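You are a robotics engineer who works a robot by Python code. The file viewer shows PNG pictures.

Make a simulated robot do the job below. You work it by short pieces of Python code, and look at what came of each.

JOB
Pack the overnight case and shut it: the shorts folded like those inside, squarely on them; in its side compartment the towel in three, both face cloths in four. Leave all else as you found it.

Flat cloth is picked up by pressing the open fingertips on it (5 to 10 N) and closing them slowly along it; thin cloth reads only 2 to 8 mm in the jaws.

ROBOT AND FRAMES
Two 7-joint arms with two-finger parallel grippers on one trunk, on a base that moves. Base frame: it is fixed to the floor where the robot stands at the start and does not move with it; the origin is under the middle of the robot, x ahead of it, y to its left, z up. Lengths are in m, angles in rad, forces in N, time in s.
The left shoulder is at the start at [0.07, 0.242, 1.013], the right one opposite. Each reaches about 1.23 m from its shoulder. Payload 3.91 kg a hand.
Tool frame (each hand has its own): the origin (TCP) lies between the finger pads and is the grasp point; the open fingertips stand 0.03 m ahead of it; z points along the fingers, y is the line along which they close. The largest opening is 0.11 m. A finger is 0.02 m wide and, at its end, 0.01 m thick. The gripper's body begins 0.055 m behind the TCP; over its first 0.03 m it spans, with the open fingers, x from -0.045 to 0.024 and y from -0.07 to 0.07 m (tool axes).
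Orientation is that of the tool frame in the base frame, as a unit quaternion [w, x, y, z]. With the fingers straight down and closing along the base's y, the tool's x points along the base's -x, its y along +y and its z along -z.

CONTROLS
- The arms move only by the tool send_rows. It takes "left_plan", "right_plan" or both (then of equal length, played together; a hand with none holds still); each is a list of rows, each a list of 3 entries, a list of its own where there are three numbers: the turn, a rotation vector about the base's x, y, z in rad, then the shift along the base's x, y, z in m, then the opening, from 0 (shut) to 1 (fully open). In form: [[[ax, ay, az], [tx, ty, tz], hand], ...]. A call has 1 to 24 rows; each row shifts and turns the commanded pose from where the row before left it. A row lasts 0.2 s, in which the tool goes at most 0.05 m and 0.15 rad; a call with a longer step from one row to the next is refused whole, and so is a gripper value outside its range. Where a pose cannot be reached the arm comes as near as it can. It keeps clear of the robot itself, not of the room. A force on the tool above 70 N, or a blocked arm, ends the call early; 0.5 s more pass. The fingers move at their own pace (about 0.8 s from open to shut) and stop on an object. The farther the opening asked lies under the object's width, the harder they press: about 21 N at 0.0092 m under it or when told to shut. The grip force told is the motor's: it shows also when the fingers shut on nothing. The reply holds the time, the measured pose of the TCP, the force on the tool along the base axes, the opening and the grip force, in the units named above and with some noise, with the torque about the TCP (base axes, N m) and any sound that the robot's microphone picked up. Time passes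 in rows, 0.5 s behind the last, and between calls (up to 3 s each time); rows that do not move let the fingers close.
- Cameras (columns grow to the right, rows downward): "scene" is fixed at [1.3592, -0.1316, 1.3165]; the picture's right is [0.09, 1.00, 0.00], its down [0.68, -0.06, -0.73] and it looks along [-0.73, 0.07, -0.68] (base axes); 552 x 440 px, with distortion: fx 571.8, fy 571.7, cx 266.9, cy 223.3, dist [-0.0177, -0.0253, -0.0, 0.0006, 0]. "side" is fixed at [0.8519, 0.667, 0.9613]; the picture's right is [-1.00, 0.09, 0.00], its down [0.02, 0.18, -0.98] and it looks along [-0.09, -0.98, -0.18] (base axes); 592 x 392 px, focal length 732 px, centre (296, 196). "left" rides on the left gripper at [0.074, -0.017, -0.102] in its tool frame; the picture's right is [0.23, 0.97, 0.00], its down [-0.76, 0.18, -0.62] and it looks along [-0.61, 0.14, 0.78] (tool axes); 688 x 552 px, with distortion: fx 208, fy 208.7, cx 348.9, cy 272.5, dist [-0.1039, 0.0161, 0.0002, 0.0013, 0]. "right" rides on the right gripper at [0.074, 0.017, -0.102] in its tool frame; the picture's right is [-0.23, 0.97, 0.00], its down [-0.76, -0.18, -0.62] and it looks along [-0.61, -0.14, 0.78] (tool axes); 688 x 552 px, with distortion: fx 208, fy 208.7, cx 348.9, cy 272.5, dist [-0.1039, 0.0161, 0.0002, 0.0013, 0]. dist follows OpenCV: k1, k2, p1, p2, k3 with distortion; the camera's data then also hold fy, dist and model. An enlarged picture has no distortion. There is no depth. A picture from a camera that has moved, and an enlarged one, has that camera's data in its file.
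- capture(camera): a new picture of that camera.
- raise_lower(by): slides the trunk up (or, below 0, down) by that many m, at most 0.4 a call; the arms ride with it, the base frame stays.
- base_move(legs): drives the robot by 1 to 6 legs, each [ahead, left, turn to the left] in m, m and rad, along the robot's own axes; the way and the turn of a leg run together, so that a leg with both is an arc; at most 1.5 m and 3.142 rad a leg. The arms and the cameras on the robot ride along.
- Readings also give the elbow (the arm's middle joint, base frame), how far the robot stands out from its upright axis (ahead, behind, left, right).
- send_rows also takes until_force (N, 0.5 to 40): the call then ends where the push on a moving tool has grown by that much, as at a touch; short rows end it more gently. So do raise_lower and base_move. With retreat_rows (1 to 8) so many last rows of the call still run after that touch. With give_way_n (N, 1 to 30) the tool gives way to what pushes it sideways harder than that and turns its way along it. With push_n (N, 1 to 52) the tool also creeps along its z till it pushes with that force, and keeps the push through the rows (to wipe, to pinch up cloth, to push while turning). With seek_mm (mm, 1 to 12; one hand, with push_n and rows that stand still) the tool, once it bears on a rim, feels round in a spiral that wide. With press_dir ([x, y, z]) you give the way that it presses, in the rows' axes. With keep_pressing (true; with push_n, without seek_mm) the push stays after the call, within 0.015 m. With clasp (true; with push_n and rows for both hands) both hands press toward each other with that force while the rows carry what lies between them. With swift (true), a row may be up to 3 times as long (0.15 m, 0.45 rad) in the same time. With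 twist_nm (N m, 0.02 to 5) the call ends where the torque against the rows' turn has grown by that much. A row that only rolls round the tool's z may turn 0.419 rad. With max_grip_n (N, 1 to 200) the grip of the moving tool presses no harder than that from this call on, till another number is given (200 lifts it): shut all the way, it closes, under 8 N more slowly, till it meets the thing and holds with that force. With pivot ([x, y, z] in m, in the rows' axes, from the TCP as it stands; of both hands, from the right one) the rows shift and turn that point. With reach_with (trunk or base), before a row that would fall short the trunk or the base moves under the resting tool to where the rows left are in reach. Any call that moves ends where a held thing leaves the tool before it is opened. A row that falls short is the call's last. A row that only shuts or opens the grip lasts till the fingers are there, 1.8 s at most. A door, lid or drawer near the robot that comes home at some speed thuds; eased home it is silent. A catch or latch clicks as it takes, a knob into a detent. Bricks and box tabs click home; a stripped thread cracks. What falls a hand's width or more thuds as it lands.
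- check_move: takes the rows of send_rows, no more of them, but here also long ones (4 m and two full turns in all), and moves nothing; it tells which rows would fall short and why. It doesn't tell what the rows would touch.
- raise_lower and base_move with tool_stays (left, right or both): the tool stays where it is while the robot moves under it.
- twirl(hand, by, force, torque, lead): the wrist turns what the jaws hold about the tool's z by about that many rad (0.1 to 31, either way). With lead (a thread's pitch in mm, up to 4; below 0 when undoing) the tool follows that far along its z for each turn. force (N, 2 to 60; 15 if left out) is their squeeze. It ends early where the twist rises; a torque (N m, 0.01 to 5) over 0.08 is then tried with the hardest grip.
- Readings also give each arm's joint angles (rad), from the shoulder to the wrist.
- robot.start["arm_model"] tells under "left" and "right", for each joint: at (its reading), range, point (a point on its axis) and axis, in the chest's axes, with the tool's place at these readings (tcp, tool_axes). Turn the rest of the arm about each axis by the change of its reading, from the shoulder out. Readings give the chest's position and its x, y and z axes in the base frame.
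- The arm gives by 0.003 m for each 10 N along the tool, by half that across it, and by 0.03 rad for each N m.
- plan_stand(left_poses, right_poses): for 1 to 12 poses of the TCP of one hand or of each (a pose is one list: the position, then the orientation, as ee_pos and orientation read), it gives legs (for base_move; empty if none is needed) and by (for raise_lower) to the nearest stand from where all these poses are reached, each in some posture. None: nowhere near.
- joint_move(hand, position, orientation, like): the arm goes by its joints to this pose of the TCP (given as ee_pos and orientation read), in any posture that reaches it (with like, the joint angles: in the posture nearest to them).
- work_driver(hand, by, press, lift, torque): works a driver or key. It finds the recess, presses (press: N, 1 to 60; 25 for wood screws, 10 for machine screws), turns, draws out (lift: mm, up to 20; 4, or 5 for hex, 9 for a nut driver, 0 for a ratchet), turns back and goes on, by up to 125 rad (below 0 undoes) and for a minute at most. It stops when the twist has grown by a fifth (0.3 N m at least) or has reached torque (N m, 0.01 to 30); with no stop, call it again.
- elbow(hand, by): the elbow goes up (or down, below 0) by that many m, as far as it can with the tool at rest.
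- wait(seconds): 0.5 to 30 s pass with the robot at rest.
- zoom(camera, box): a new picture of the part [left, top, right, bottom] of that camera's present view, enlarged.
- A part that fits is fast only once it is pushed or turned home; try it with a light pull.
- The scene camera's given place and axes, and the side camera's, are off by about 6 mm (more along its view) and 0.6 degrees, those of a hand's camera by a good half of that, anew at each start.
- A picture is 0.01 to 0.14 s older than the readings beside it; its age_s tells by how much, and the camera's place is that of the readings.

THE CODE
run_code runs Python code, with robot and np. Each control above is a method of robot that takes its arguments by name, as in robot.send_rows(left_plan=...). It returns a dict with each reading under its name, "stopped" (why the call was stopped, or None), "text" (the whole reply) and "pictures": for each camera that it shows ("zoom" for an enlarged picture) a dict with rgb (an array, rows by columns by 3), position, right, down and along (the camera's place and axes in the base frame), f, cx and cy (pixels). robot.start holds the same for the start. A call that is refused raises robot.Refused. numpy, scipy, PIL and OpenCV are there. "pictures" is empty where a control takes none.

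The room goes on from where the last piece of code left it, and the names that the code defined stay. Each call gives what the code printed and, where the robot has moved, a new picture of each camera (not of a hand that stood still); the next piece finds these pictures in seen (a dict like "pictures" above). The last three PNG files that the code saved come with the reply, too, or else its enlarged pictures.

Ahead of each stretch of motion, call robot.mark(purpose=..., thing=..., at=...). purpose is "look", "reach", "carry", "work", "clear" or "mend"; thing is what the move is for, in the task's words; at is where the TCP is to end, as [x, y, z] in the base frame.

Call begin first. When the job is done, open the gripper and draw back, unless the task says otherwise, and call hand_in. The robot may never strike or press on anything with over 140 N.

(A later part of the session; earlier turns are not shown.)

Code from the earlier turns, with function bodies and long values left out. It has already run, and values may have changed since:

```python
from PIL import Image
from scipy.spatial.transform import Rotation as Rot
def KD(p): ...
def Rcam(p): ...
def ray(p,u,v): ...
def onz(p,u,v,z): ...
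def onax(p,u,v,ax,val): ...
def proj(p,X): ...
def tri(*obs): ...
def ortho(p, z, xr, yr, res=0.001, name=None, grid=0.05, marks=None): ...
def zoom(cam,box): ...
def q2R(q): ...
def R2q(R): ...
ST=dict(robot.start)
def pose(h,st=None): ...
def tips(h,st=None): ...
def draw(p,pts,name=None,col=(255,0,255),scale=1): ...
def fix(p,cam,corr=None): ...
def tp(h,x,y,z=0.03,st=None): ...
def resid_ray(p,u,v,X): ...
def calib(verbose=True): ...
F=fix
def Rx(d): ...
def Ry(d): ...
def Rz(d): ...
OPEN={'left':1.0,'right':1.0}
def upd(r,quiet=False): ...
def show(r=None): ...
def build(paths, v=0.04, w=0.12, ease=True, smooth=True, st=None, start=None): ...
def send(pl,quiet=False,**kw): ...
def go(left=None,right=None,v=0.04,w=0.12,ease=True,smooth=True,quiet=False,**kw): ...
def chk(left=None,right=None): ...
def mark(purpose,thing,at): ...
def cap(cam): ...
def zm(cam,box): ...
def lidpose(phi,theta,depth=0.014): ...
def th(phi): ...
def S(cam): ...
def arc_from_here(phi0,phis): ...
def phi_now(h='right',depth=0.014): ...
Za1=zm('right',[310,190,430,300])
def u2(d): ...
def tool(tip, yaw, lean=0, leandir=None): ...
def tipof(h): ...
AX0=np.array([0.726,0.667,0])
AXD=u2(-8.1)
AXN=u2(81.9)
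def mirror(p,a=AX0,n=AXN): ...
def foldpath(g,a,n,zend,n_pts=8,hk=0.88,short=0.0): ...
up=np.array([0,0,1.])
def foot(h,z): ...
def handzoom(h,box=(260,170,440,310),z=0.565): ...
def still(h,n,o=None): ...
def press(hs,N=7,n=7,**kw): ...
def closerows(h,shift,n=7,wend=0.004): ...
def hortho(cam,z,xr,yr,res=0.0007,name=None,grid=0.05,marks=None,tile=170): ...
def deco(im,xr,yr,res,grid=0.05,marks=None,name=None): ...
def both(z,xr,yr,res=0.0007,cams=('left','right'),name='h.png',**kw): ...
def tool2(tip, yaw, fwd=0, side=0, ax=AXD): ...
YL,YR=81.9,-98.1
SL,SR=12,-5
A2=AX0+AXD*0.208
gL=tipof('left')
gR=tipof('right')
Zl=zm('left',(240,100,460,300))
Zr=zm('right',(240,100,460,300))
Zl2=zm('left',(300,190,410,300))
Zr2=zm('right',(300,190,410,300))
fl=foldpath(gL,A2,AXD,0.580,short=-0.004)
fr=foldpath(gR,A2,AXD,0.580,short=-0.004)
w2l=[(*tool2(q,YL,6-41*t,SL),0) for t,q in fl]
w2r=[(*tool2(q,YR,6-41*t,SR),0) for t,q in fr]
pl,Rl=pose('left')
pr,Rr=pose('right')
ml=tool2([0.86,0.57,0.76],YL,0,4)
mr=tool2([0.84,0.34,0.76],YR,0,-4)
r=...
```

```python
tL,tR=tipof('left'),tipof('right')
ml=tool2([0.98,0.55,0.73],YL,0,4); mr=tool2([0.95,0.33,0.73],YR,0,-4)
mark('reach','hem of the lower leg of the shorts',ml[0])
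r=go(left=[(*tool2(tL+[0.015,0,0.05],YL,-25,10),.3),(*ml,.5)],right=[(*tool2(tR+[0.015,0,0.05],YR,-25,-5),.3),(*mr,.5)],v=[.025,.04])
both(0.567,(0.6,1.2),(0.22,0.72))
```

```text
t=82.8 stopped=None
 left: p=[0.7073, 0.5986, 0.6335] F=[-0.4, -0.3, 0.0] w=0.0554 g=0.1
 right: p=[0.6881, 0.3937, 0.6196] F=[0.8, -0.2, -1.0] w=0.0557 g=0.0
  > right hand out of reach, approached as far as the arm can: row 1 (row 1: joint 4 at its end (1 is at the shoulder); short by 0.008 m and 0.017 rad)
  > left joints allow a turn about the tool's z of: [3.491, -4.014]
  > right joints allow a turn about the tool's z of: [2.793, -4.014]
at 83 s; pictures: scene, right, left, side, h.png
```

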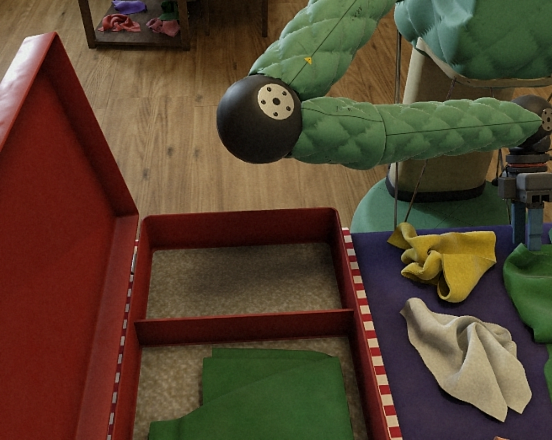

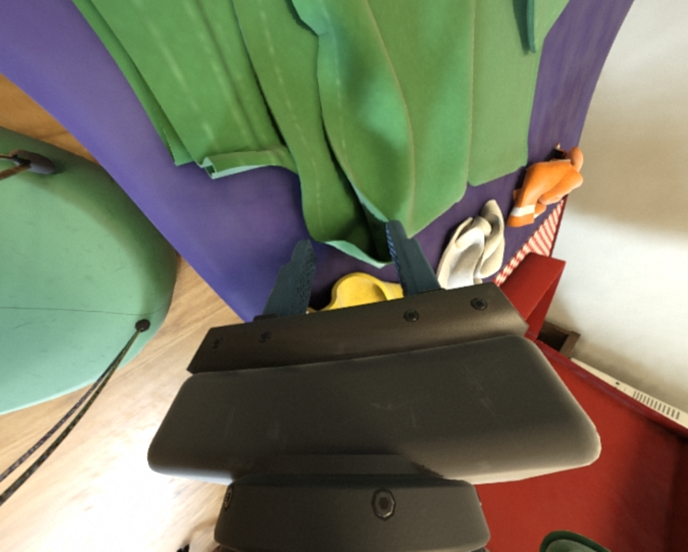

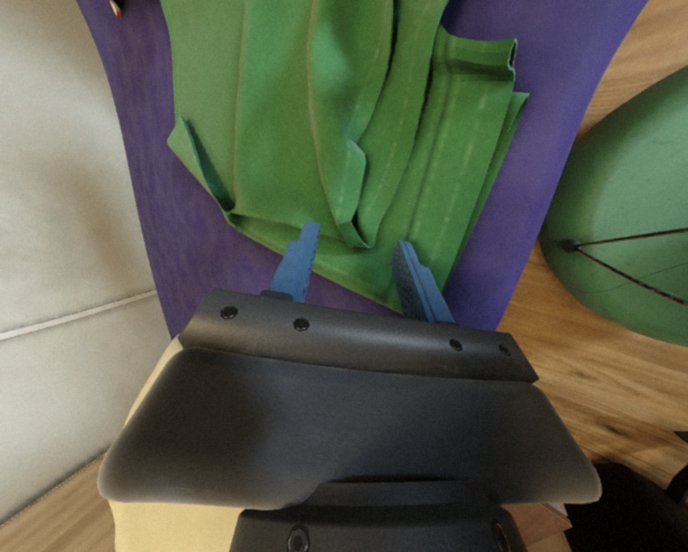

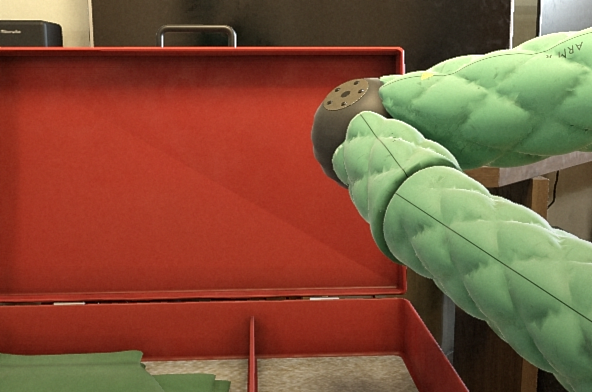

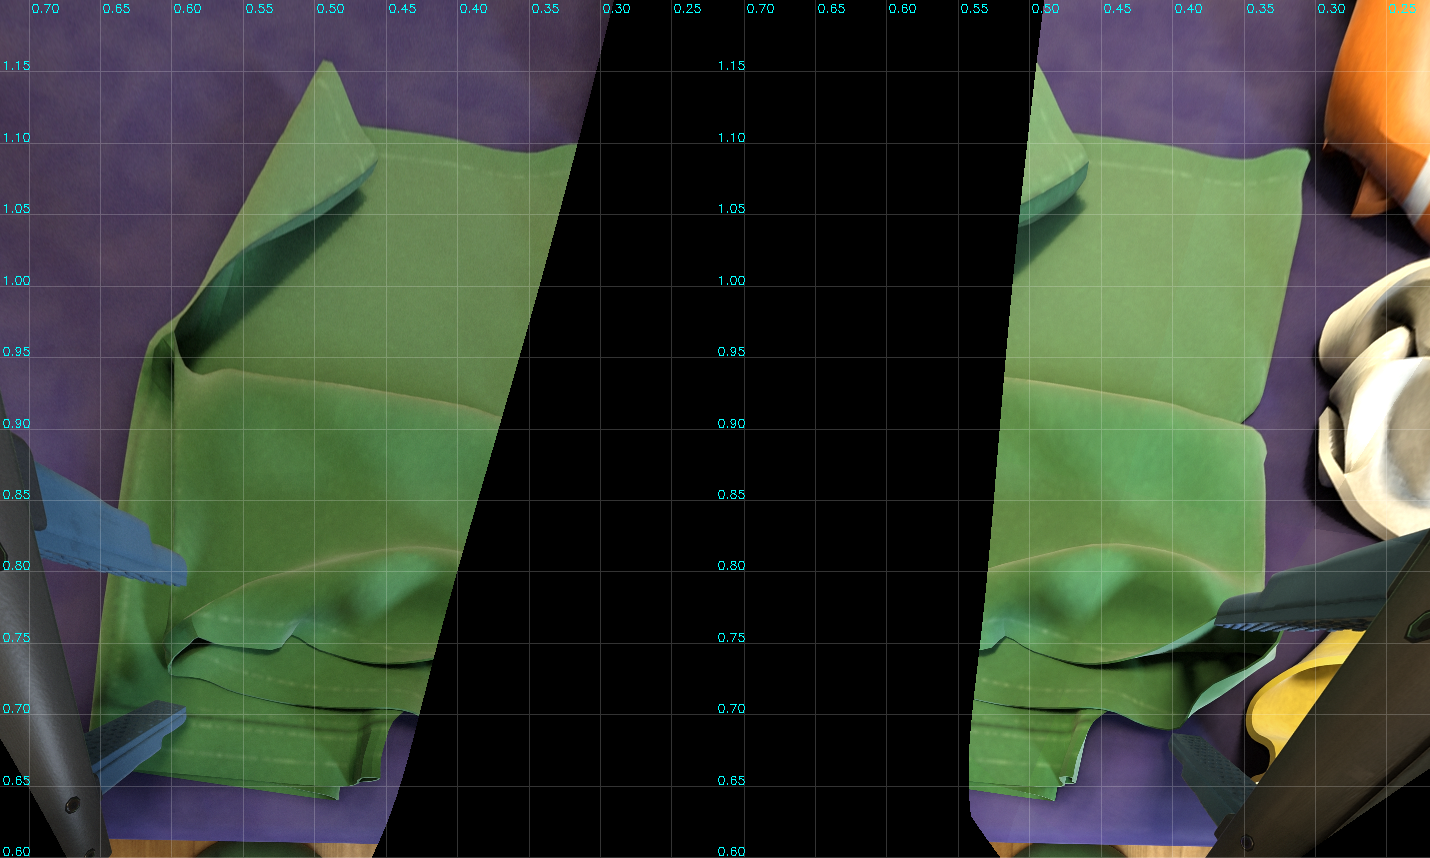

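```python
def go(left=None,right=None,v=0.04,w=0.12,ease=True,smooth=True,quiet=False,dry=False,**kw):
    paths={h:x for h,x in(('left',left),('right',right)) if x}
    pl=build(paths,v,w,ease,smooth)
    n=len(next(iter(pl.values())))
    if n<=24: test=pl
    else:
        k=int(np.ceil(n/24)); test={}
        for a,b in pl.items():
            test[a]=[]
            for i in range(0,n,k):
                rr=Rot.identity(); d=np.zeros(3)
                for row in b[i:i+k]: rr=Rot.from_rotvec(row[0])*rr; d+=row[1]
                test[a].append([[float(x) for x in rr.as_rotvec()],[float(x) for x in d],b[min(i+k,n)-1][2]])
    t=robot.check_move(**test)['text']
    if dry or 'every row is in reach' not in t:
        print('rows',n,'CHECK:',t)
        if dry: return None
        raise RuntimeError('not sent')
    return send(pl,quiet=quiet,**kw)
tL,tR=tipof('left'),tipof('right')
r=go(left=[(*tool2(tL+[0.0,0,0.02],YL,-20,10),.5),(*tool2(tL+[0.04,0,0.07],YL,-8,8),.5),(*ml,.5)],
     right=[(*tool2(tR+[-0.003,0,0.02],YR,-20,-5),.5),(*tool2(tR+[0.04,0,0.07],YR,-8,-5),.5),(*mr,.5)],v=[.025,.03,.04])
both(0.567,(0.6,1.2),(0.22,0.72))
```

```text
t=86.5 stopped=None
 left: p=[0.98, 0.5512, 0.7588] F=[0.1, 0.1, -0.2] w=0.0554 g=0.1
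 right: p=[0.9497, 0.3274, 0.7593] F=[0.1, 0.2, 0.1] w=0.0557 g=0.0
  > left joints allow a turn about the tool's z of: [2.443, -3.665]
  > right joints allow a turn about the tool's z of: [3.316, -2.618]
at 87 s; pictures: scene, right, left, side, h.png
```

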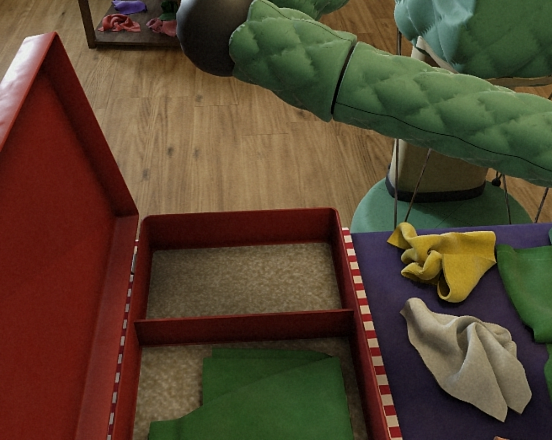

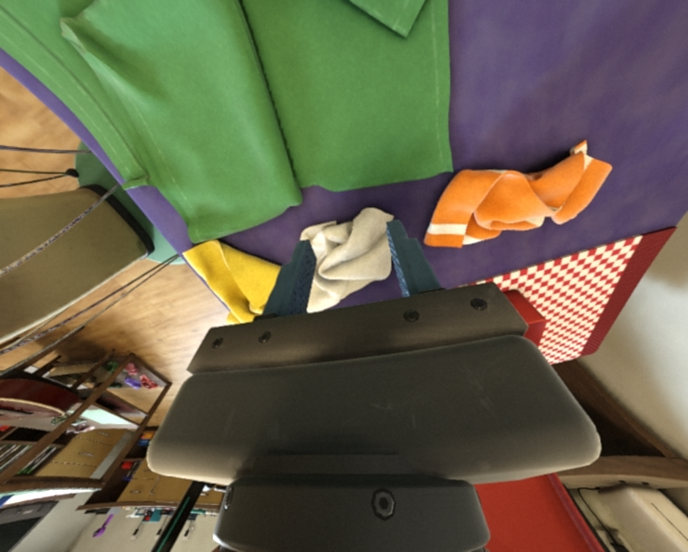

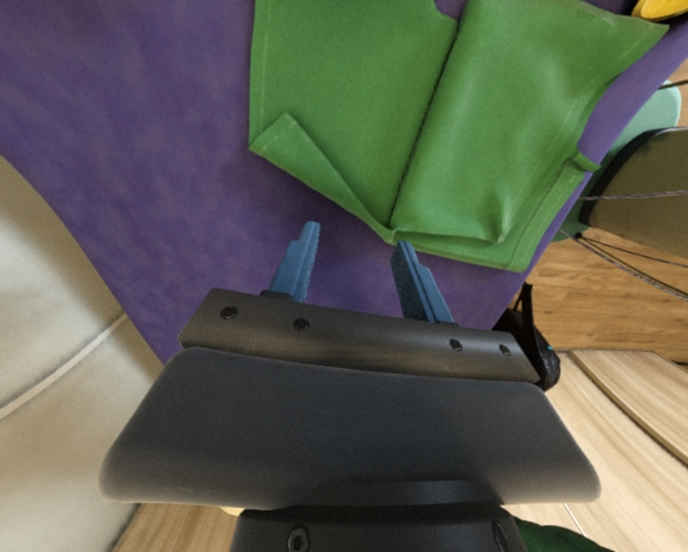

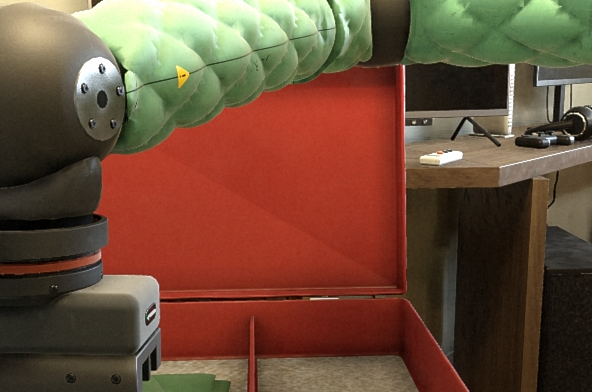

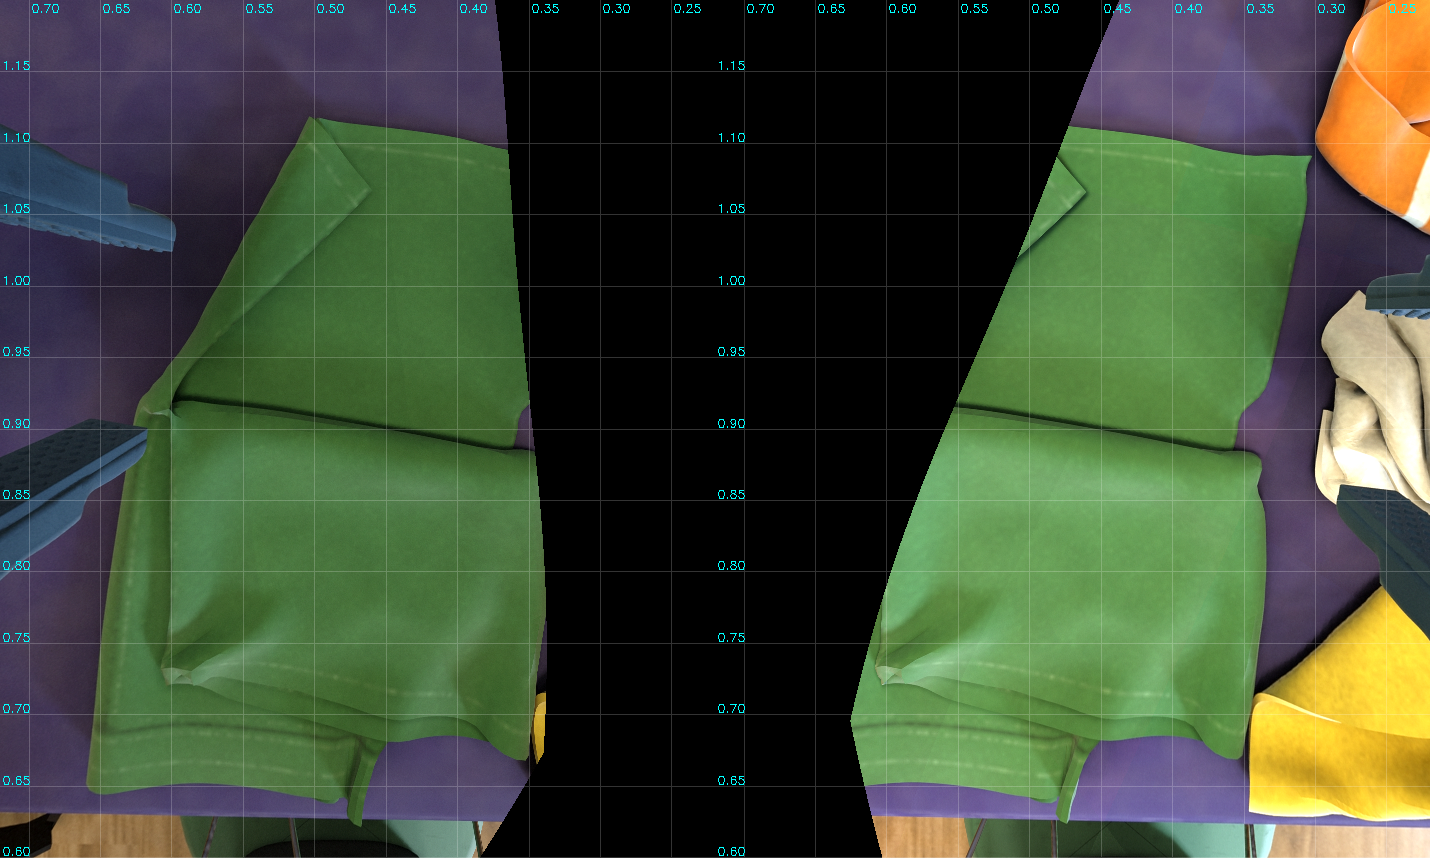

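```python
K=np.array([1.067,0.462,0.568]); dI=u2(135)
cL=K+dI*0.036+u2(45)*0.014; WL=0.044
hemR=np.array([1.091,0.332,0.564]); WR=0.040; cR=hemR+AXD*(0.003-WR/2)
pL=lambda q: tool(q,45,9,45); pR=lambda q: tool2(q,YR,3,-8)
mark('reach','hem of the lower leg of the shorts',pL(cL)[0])
r=go(left=[(*pL(cL+[0.004,0.02,0.07]),WL/.11),(*pL(cL+[0.002,0.002,0.018]),WL/.11)],right=[(*pR(cR+[-0.015,-0.008,0.075]),WR/.11),(*pR(cR+[0,-0.002,0.018]),WR/.11)],v=[.035,.022])
Zl,a=handzoom('left',(240,150,460,320),0.568); Zr,b=handzoom('right',(240,150,460,320),0.563)
Image.fromarray(np.hstack([a,b])).save('h.png')
```

```text
t=89.0 stopped=None
 left: p=[1.0567, 0.5034, 0.6162] F=[0.2, 0.1, 0.0] w=0.0434 g=0.0
 right: p=[1.0754, 0.3281, 0.6113] F=[0.1, 0.4, 0.3] w=0.0397 g=0.1
  > left joints allow a turn about the tool's z of: [1.571, -4.712]
  > right joints allow a turn about the tool's z of: [3.491, -2.269]
at 89 s; pictures: scene, right, left, side, h.png
```

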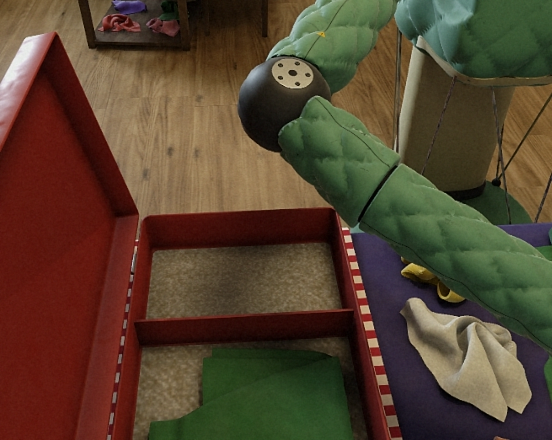

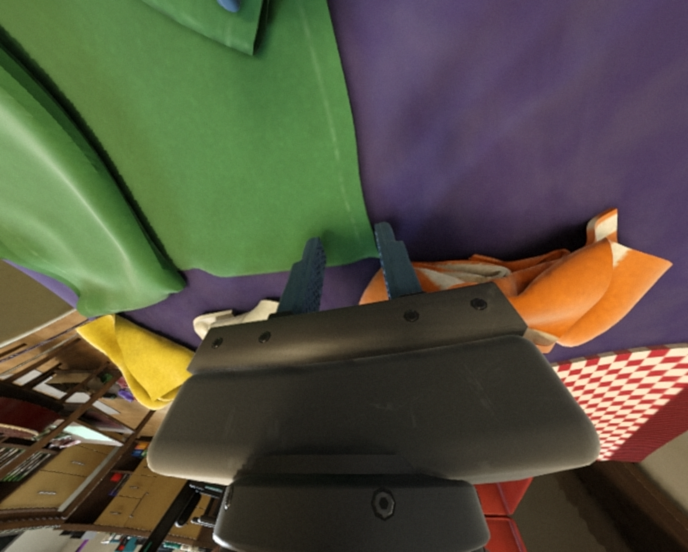

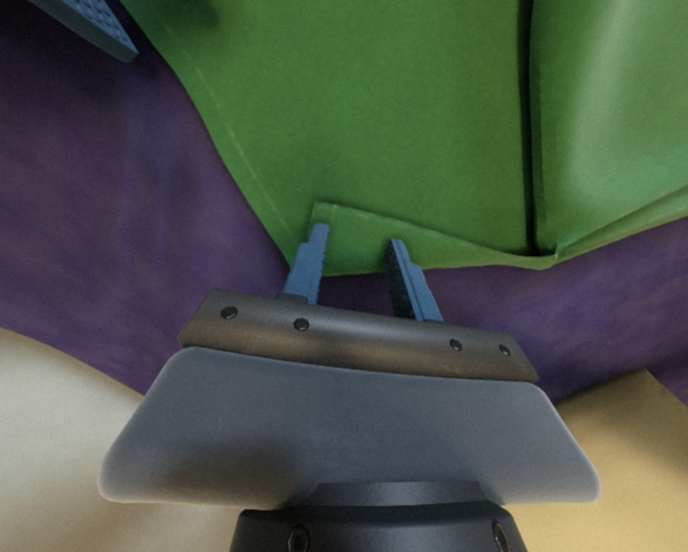

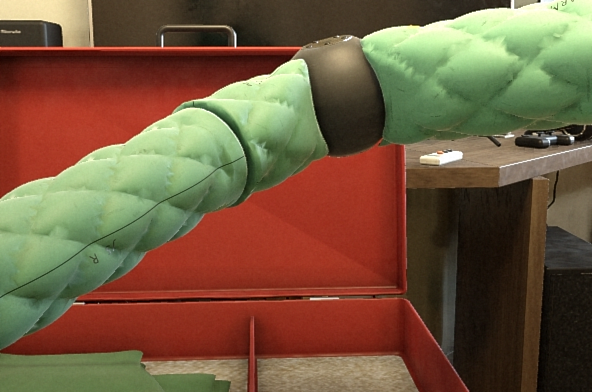

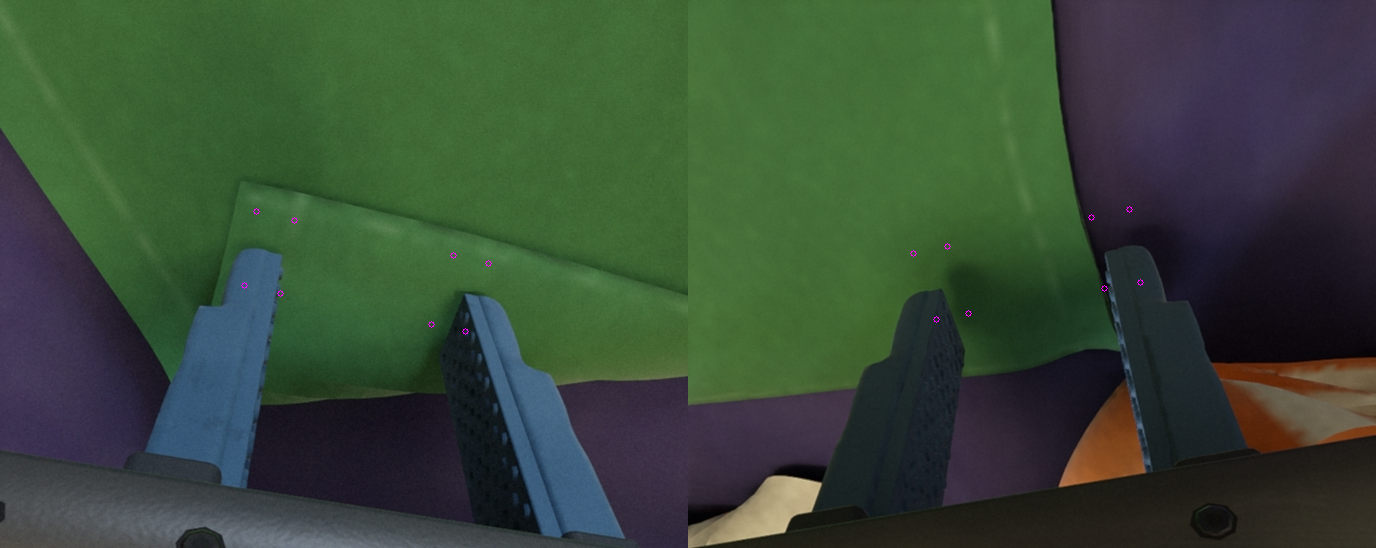

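```python
def pinch(spec,N=6,npress=6,n=7,wend=0.004,show_pics=True,box=(260,150,440,300)):
    # spec: {hand:(first shift, shift while closing)}
    pl={}
    for h,(d0,d1) in spec.items():
        d0=np.array(d0,float)
        pl[h+'_plan']=[[[0,0,0],[float(x) for x in d0/2],OPEN[h]]]*2+still(h,npress)+closerows(h,d1,n,wend)
    r=send(pl,push_n=N)
    print({h:tipof(h) for h in spec})
    if show_pics: Image.fromarray(np.hstack([zm(h,box)['rgb'] for h in spec])).save('h.png')
    return r
pl,Rl=pose('left'); pr,Rr=pose('right')
mark('reach','hem of the lower leg of the shorts',pl-up*0.018)
r=pinch({'left':(Rl[:,2]*0.009-u2(45)*0.003-dI*0.003,dI*0.015),'right':(Rr[:,2]*0.010,-AXD*0.015)})
```

```text
t=97.5 stopped=None
 left: p=[1.044, 0.5058, 0.596] F=[2.1, -2.0, 6.0] w=0.0056 g=4.1
 right: p=[1.0611, 0.3331, 0.5931] F=[2.6, -0.7, 5.6] w=0.0066 g=6.6
  > left joints allow a turn about the tool's z of: [1.571, -4.712]
  > right joints allow a turn about the tool's z of: [3.491, -2.269]
{'left': array([1.0408, 0.5024, 0.5664]), 'right': array([1.0602, 0.3375, 0.5634])}
at 98 s; pictures: scene, right, left, side, h.png
```

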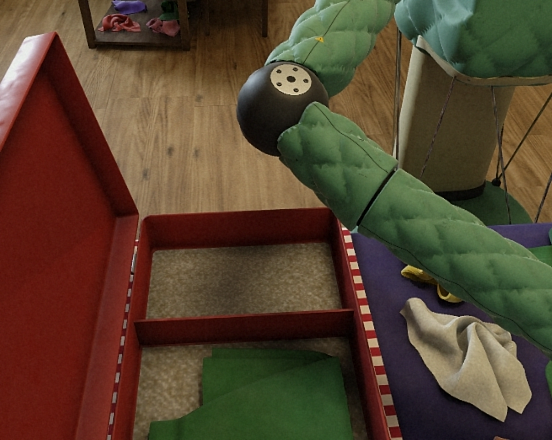

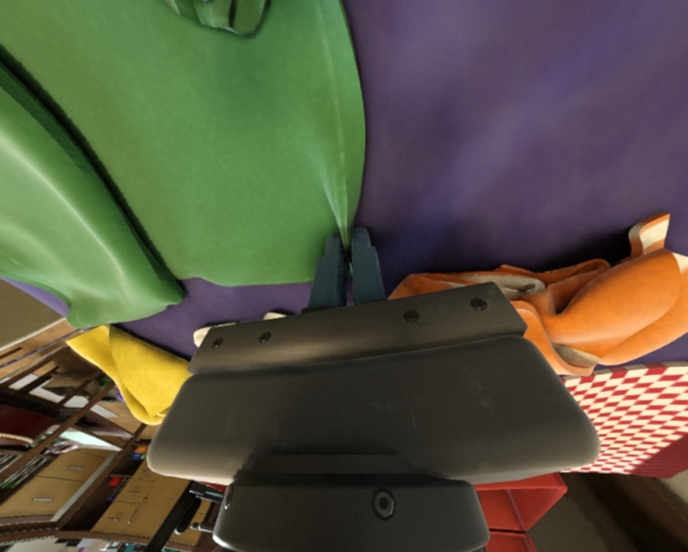

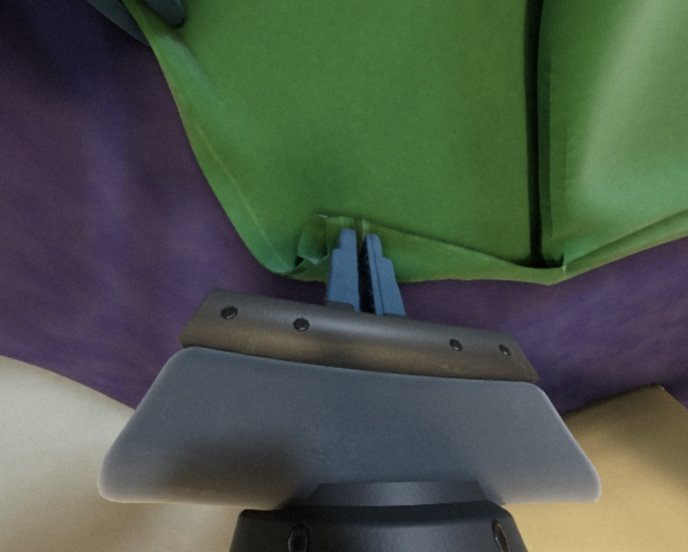

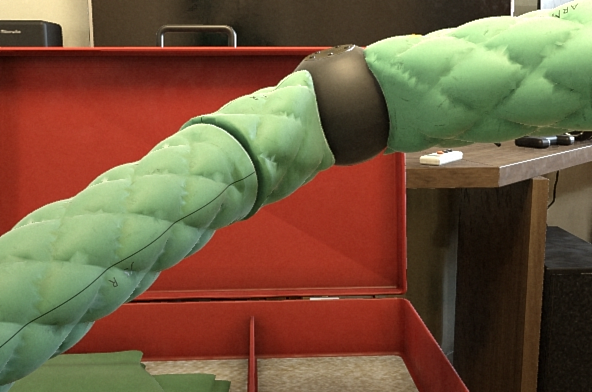

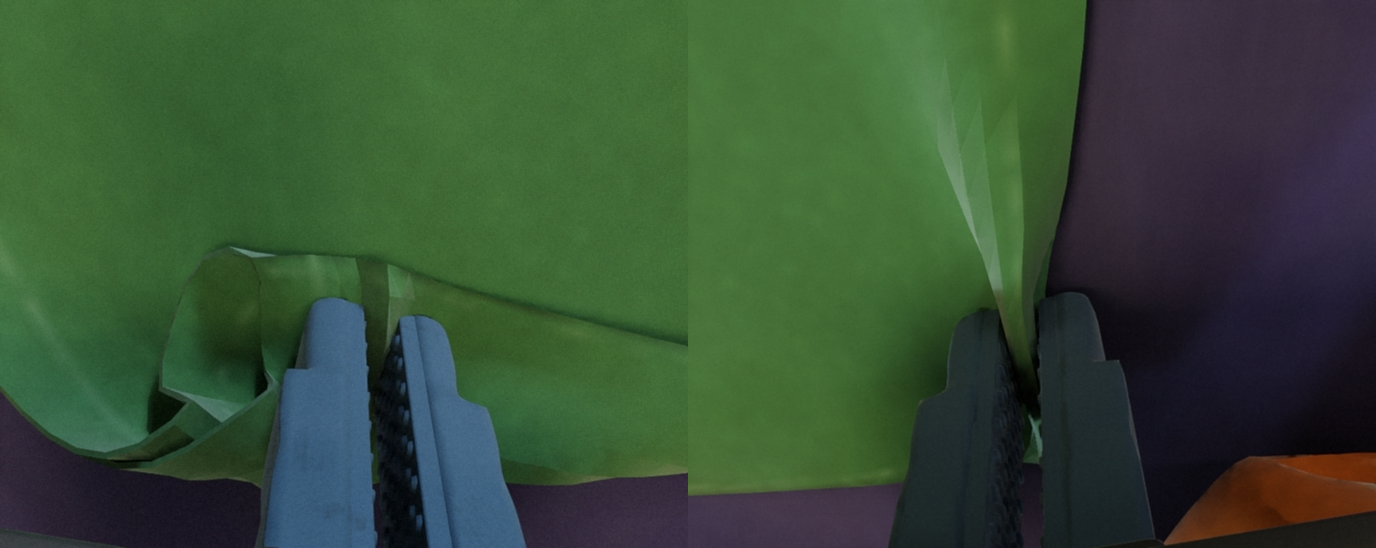

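```python
def sn(p): return np.dot(p-AX0,AXD),np.dot(p-AX0,AXN)
def fromsn(s,n,z): q=AX0+AXD*s+AXN*n; q[2]=z; return q
gL,gR=tipof('left'),tipof('right'); print(sn(gL),sn(gR))
fr=foldpath(gR,AX0+AXD*0.2155,AXD,0.584)
w2r=[(*tool2(q,YR,3-31*t,-8),0) for t,q in fr]
sL=[.318,.295,.257,.210,.163,.122,.091,.075]; nLs=[-.095,-.068,-.054,-.049,-.048,-.048,-.048,-.048]; zL=[.612,.655,.683,.694,.686,.662,.627,.587]
yw=[40,28,8,-16,-40,-62,-80,-92]
w2l=[(*tool(fromsn(s,n,z),y,ln,ld),0) for s,n,z,y,ln,ld in zip(sL,nLs,zL,yw,[10,10,10,10,10,9,8,8],[50,60,70,80,90,100,110,120])]
mark('work','shorts',w2r[-1][0])
r=go(left=[(pose('left')[0]+up*0.008,None,0)]+w2l,right=[(pose('right')[0]+up*0.008,None,0)]+w2r,v=[0.006]+[0.028]*7+[0.02],w=0.135)
```

```text
(np.float64(0.3348616725325495), np.float64(-0.11859558716473366)) (np.float64(0.37724592882323044), np.float64(-0.27913204481716813))
t=103.3 stopped=None
 left: p=[0.7912, 0.614, 0.6138] F=[0.2, -1.0, 0.8] w=0.0024 g=20.5
 right: p=[0.7233, 0.3821, 0.6078] F=[1.0, 1.1, -0.4] w=0.005 g=2.8
  > left joints allow a turn about the tool's z of: [0.0, -6.283]
  > right joints allow a turn about the tool's z of: [3.316, -3.84]
at 103 s; pictures: scene, right, left, side
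```

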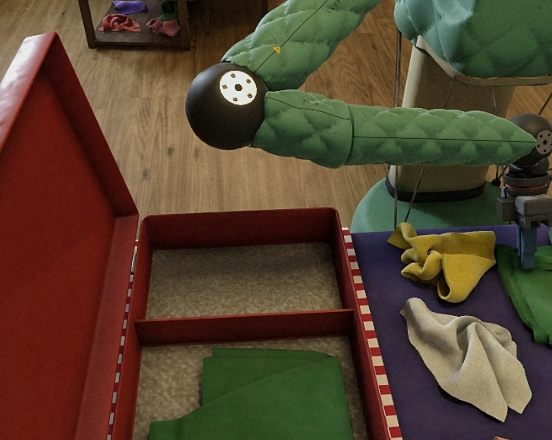

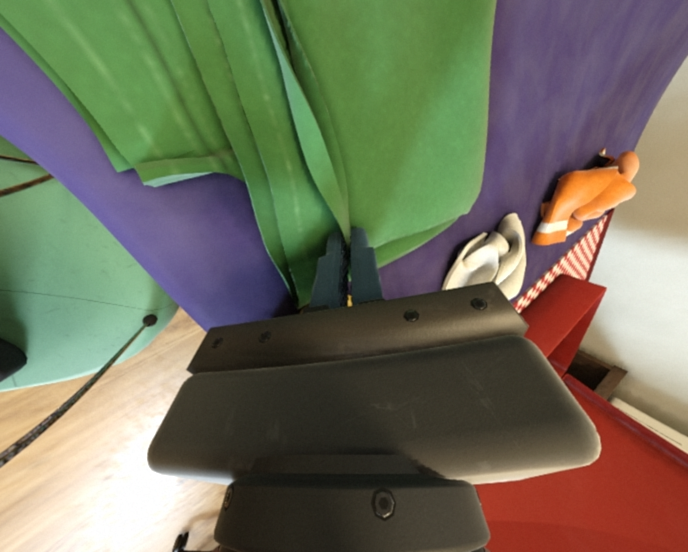

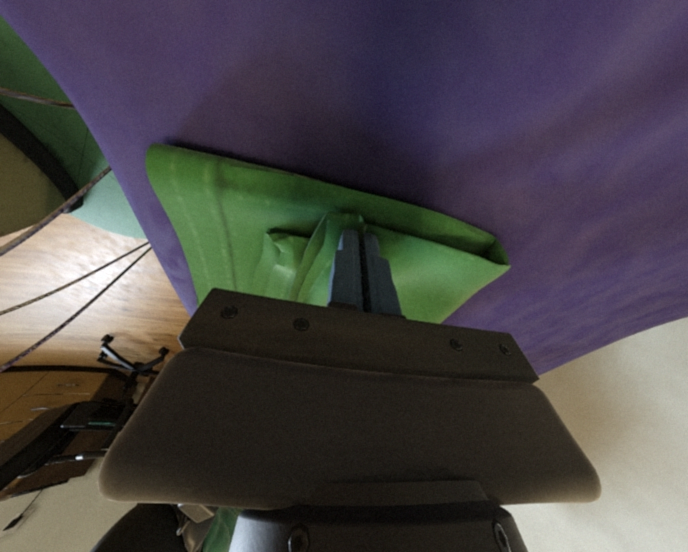

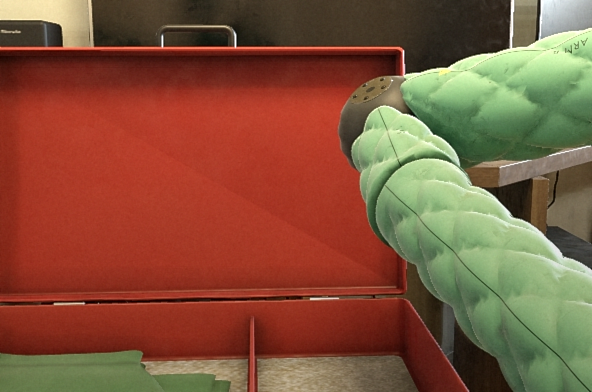

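```python
tL,tR=tipof('left'),tipof('right')
ml=tool2([0.87,0.57,0.73],YL,0,4); mr=tool2([0.85,0.35,0.73],YR,0,-4)
mark('clear','shorts',ml[0])
r=go(left=[(*tool(tL+[0,0,0.003],-91,8,120),.24),(*tool(tL+[0,0,0.04],-75,8,110),.3),(*tool([0.82,0.60,0.69],-20,6,90),.4),(*ml,.5)],
     right=[(*tool2(tR+[-0.002,0,0.005],YR,-24,-8),.24),(*tool2(tR+[-0.008,0,0.04],YR,-10,-7),.3),(*tool2([0.78,0.37,0.69],YR,-3,-5),.4),(*mr,.5)],v=[.002,.02,.04,.04],w=0.145)
both(0.575,(0.6,1.05),(0.25,0.72),res=0.0007)
```

```text
t=109.5 stopped=None
 left: p=[0.87, 0.5714, 0.7596] F=[0.3, 0.3, 0.2] w=0.0547 g=0.1
 right: p=[0.8504, 0.3471, 0.7598] F=[-0.1, 0.1, -0.1] w=0.0547 g=0.1
  > left joints allow a turn about the tool's z of: [2.618, -3.491]
  > right joints allow a turn about the tool's z of: [3.142, -2.793]
at 109 s; pictures: scene, right, left, side, h.png
```

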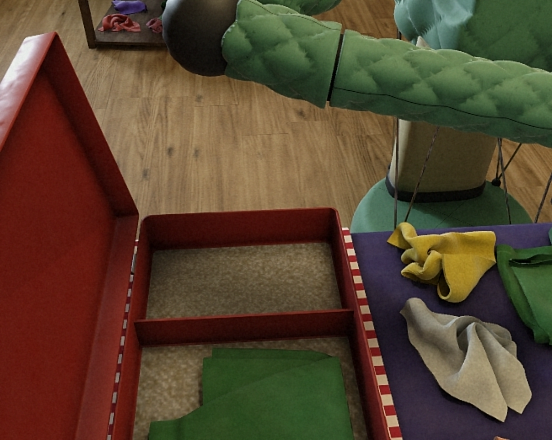

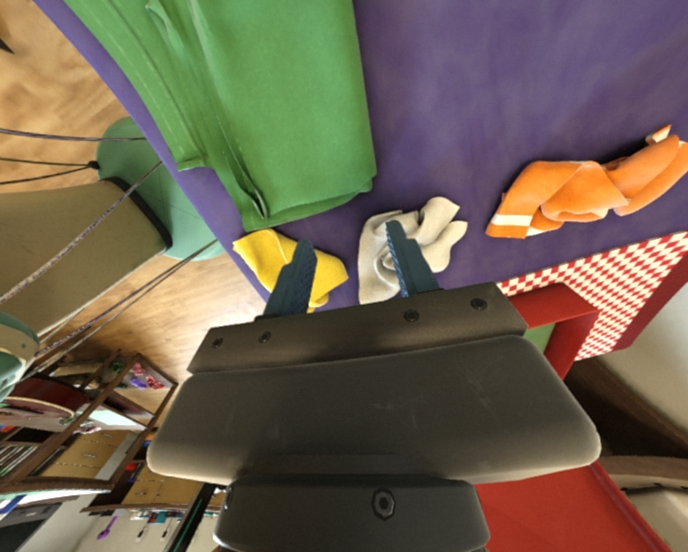

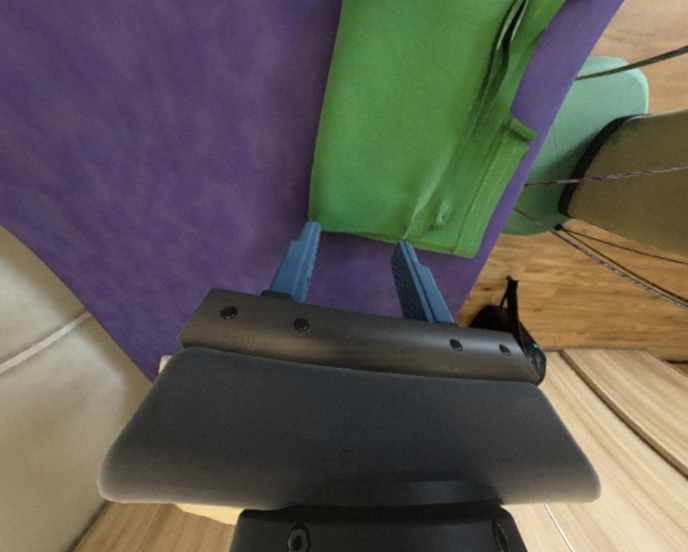

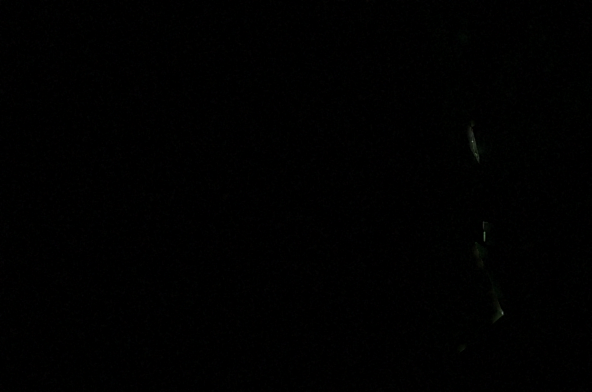

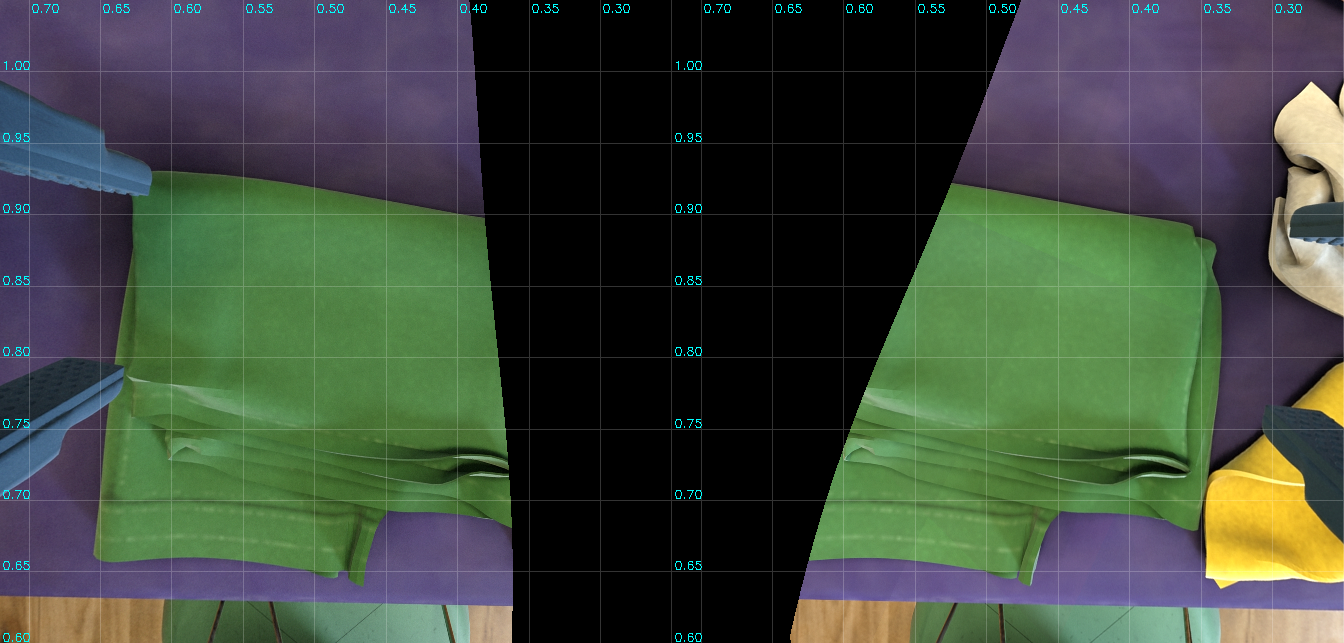

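```python
sa1=F(Za1,'right')
print('sample seam corners',onz(sa1,543,455,0.597),onz(sa1,192,505,0.596),'waist outer',onz(sa1,131,297,0.595),'nose outer',onz(sa1,535,98,0.598))
WN=0.064
cL=fromsn(0.212+0.005-WN/2,-0.042,0.568); cR=fromsn(0.209+0.005-WN/2,-0.255,0.568)
pL=lambda q: tool2(q,YL,11,5); pR=lambda q: tool2(q,YR,11,-5)
mark('reach','folded shorts',pL(cL)[0])
r=go(left=[(*pL(cL+AXD*0.014+[0,0.003,0.08]),WN/.11),(*pL(cL+AXD*0.005+[0,0.002,0.026]),WN/.11)],right=[(*pR(cR+AXD*0.014+[0,-0.005,0.08]),WN/.11),(*pR(cR+AXD*0.005+[0,-0.002,0.026]),WN/.11)],v=[.035,.022])
Zl,a=handzoom('left',(220,130,480,330),0.568); Zr,b=handzoom('right',(220,130,480,330),0.568)
Image.fromarray(np.hstack([a,b])).save('h.png')
```

```text
sample seam corners [1.175 0.011 0.597] [ 1.163  -0.2557  0.596 ] waist outer [ 0.9721 -0.2448  0.595 ] nose outer [0.898  0.0215 0.598 ]
t=111.2 stopped=None
 left: p=[0.9142, 0.603, 0.6238] F=[0.6, 0.0, 0.1] w=0.0648 g=0.1
 right: p=[0.8806, 0.3837, 0.6236] F=[0.0, 0.6, 0.8] w=0.0646 g=0.1
  > left joints allow a turn about the tool's z of: [2.269, -3.665]
  > right joints allow a turn about the tool's z of: [3.142, -2.618]
at 111 s; pictures: scene, right, left, side, h.png
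```

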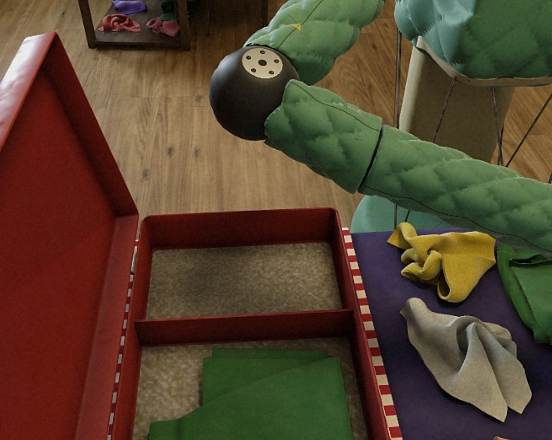

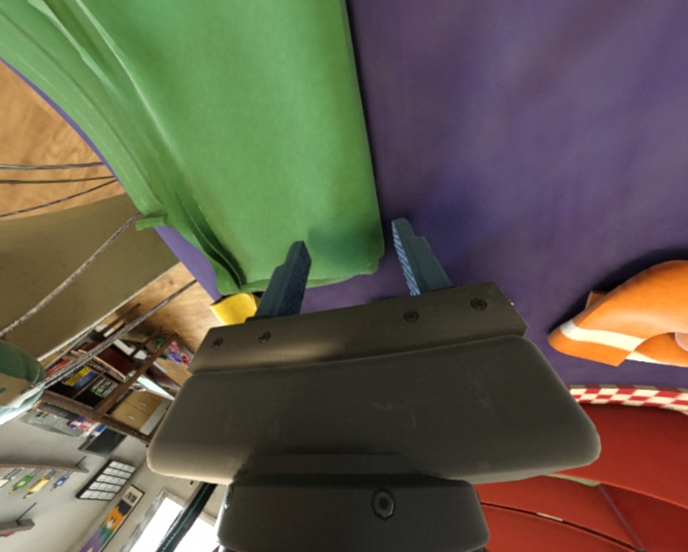

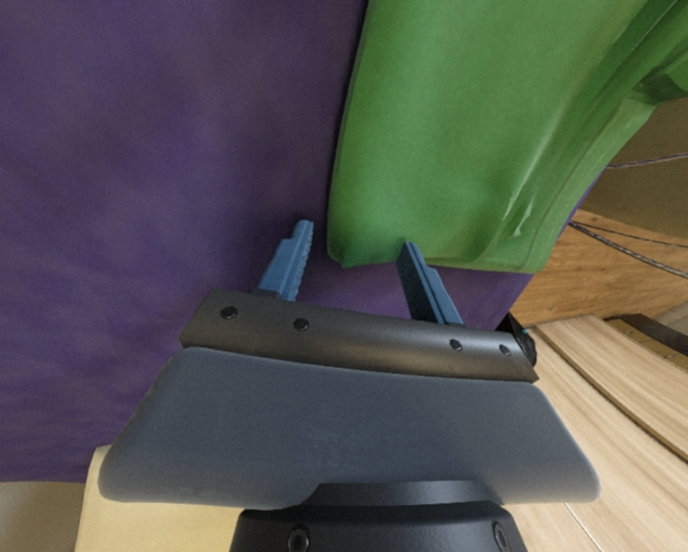

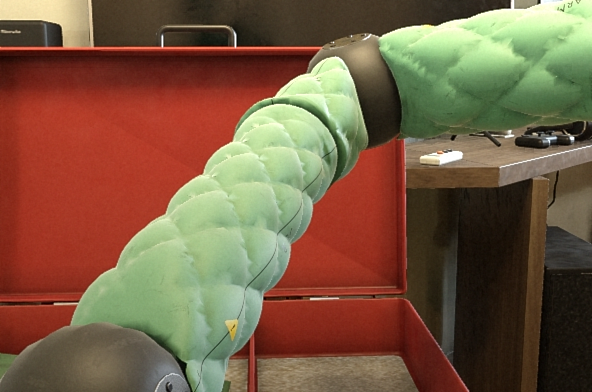

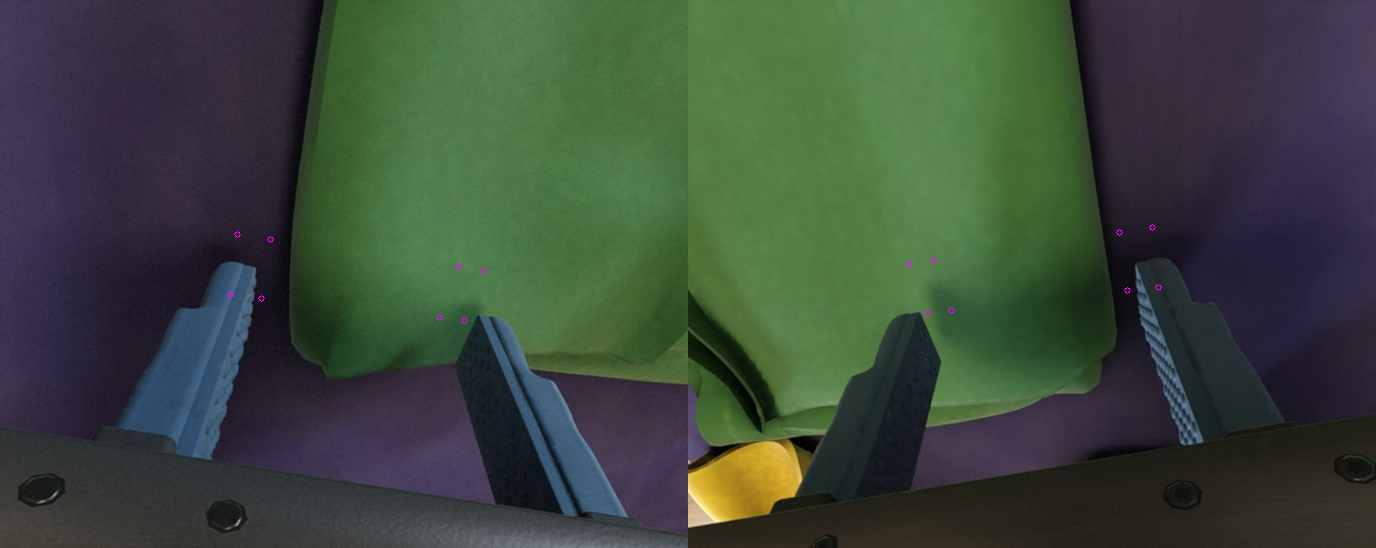

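```python
def rows_between(poses,opens):
    rows=[]
    for (p0,R0),(p1,R1),o in zip(poses[:-1],poses[1:],opens):
        rows.append([[float(x) for x in Rot.from_matrix(R1@R0.T).as_rotvec()],[float(x) for x in p1-p0],float(np.clip(o,0,1))])
    return rows
def scoop_rows(h,out,dlean,wend,n=8,dz=0.0,frac=0.5):
    # close from the present opening to wend; out: level unit vector toward the outer finger
    t=tipof(h); _,R=pose(h); w0=OPEN[h]*.11; ps=[];os=[]
    for i in range(n+1):
        k=i/n; Rk=Rot.from_rotvec(np.cross(up,out)*np.radians(dlean*k)).as_matrix()@R
        tk=t-out*(w0-wend)*frac*k+up*dz*k
        ps.append((tk-Rk[:,2]*0.03,Rk)); os.append((w0+(wend-w0)*k)/.11)
    return rows_between(ps,os[1:])+[[[0,0,0],[0,0,0],float(max(0,(wend-0.008)/.11))],[[0,0,0],[0,0,0],0.0],[[0,0,0],[0,0,0],0.0]]
pl,Rl=pose('left'); pr,Rr=pose('right')
mark('reach','folded shorts',pl-up*0.025)
d={'left':Rl[:,2]*0.018-AXD*0.003,'right':Rr[:,2]*0.018}
r=send({h+'_plan':[[[0,0,0],[float(x) for x in d[h]/3],OPEN[h]]]*3+still(h,6) for h in d},push_n=7)
print(tipof('left'),tipof('right'),ST['left_torque'],ST['right_torque'])
```

```text
t=113.2 stopped=None
 left: p=[0.9063, 0.6018, 0.5983] F=[-0.6, 1.4, 7.8] w=0.0642 g=0.1
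 right: p=[0.8763, 0.3862, 0.5983] F=[-0.4, -2.1, 7.2] w=0.0643 g=0.1
  > left joints allow a turn about the tool's z of: [2.443, -3.665]
  > right joints allow a turn about the tool's z of: [3.142, -2.618]
[0.9006 0.6001 0.5689] [0.8711 0.3895 0.5689] [0.05, -0.16, 0.04] [-0.25, -0.23, -0.06]
at 113 s; pictures: scene, right, left, side
```

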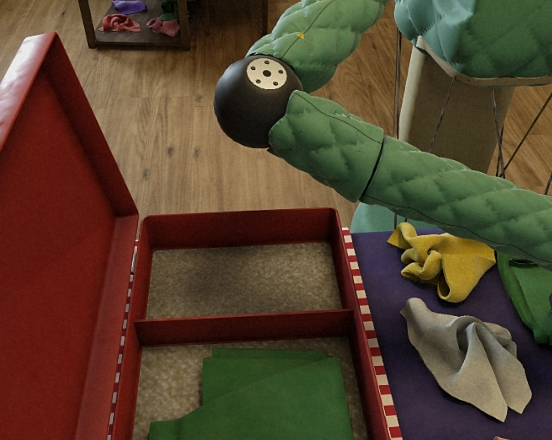

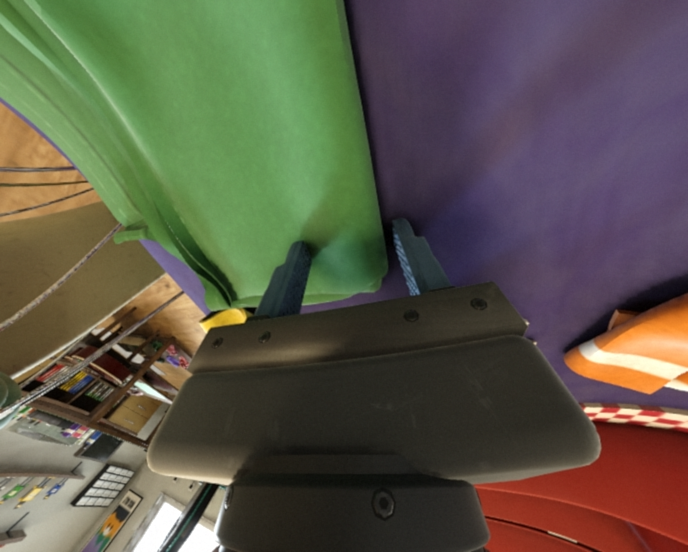

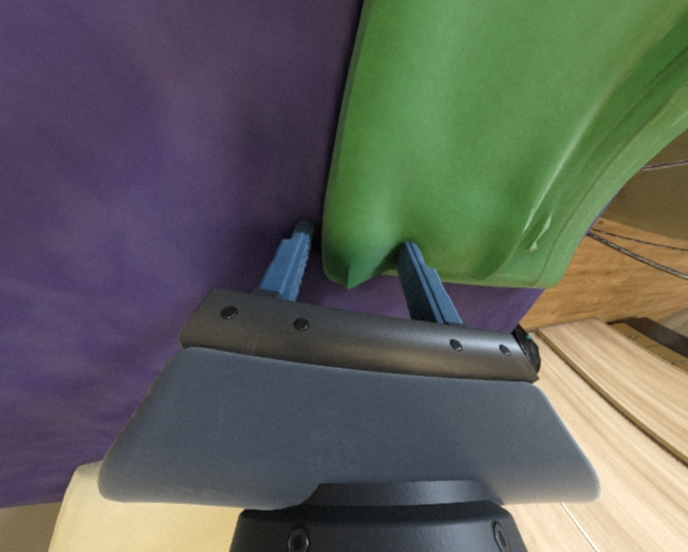

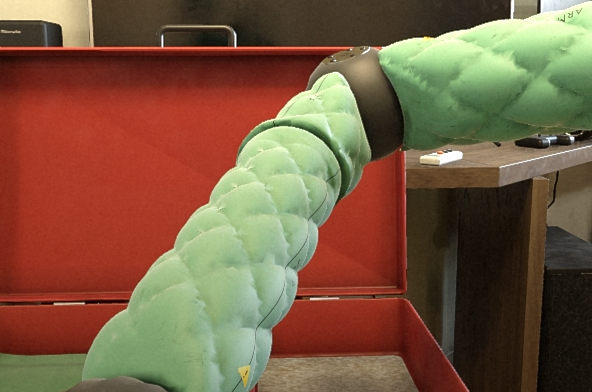

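```python
r=send({h+'_plan':scoop_rows(h,AXD,6,0.020,n=8,dz=-0.001) for h in('left','right')},push_n=7)
print(tipof('left'),tipof('right'))
Image.fromarray(np.hstack([zm(h,(260,150,440,300))['rgb'] for h in('left','right')])).save('h.png')
```

```text
t=116.8 stopped=None
 left: p=[0.8865, 0.6035, 0.5947] F=[1.3, -1.1, 6.3] w=0.013 g=19.9
 right: p=[0.858, 0.3893, 0.5969] F=[1.9, 0.6, 6.2] w=0.017 g=18.6
  > left joints allow a turn about the tool's z of: [2.269, -3.84]
  > right joints allow a turn about the tool's z of: [3.316, -2.618]
[0.8775 0.6021 0.5661] [0.8495 0.3932 0.5684]
at 117 s; pictures: scene, right, left, side, h.png
```

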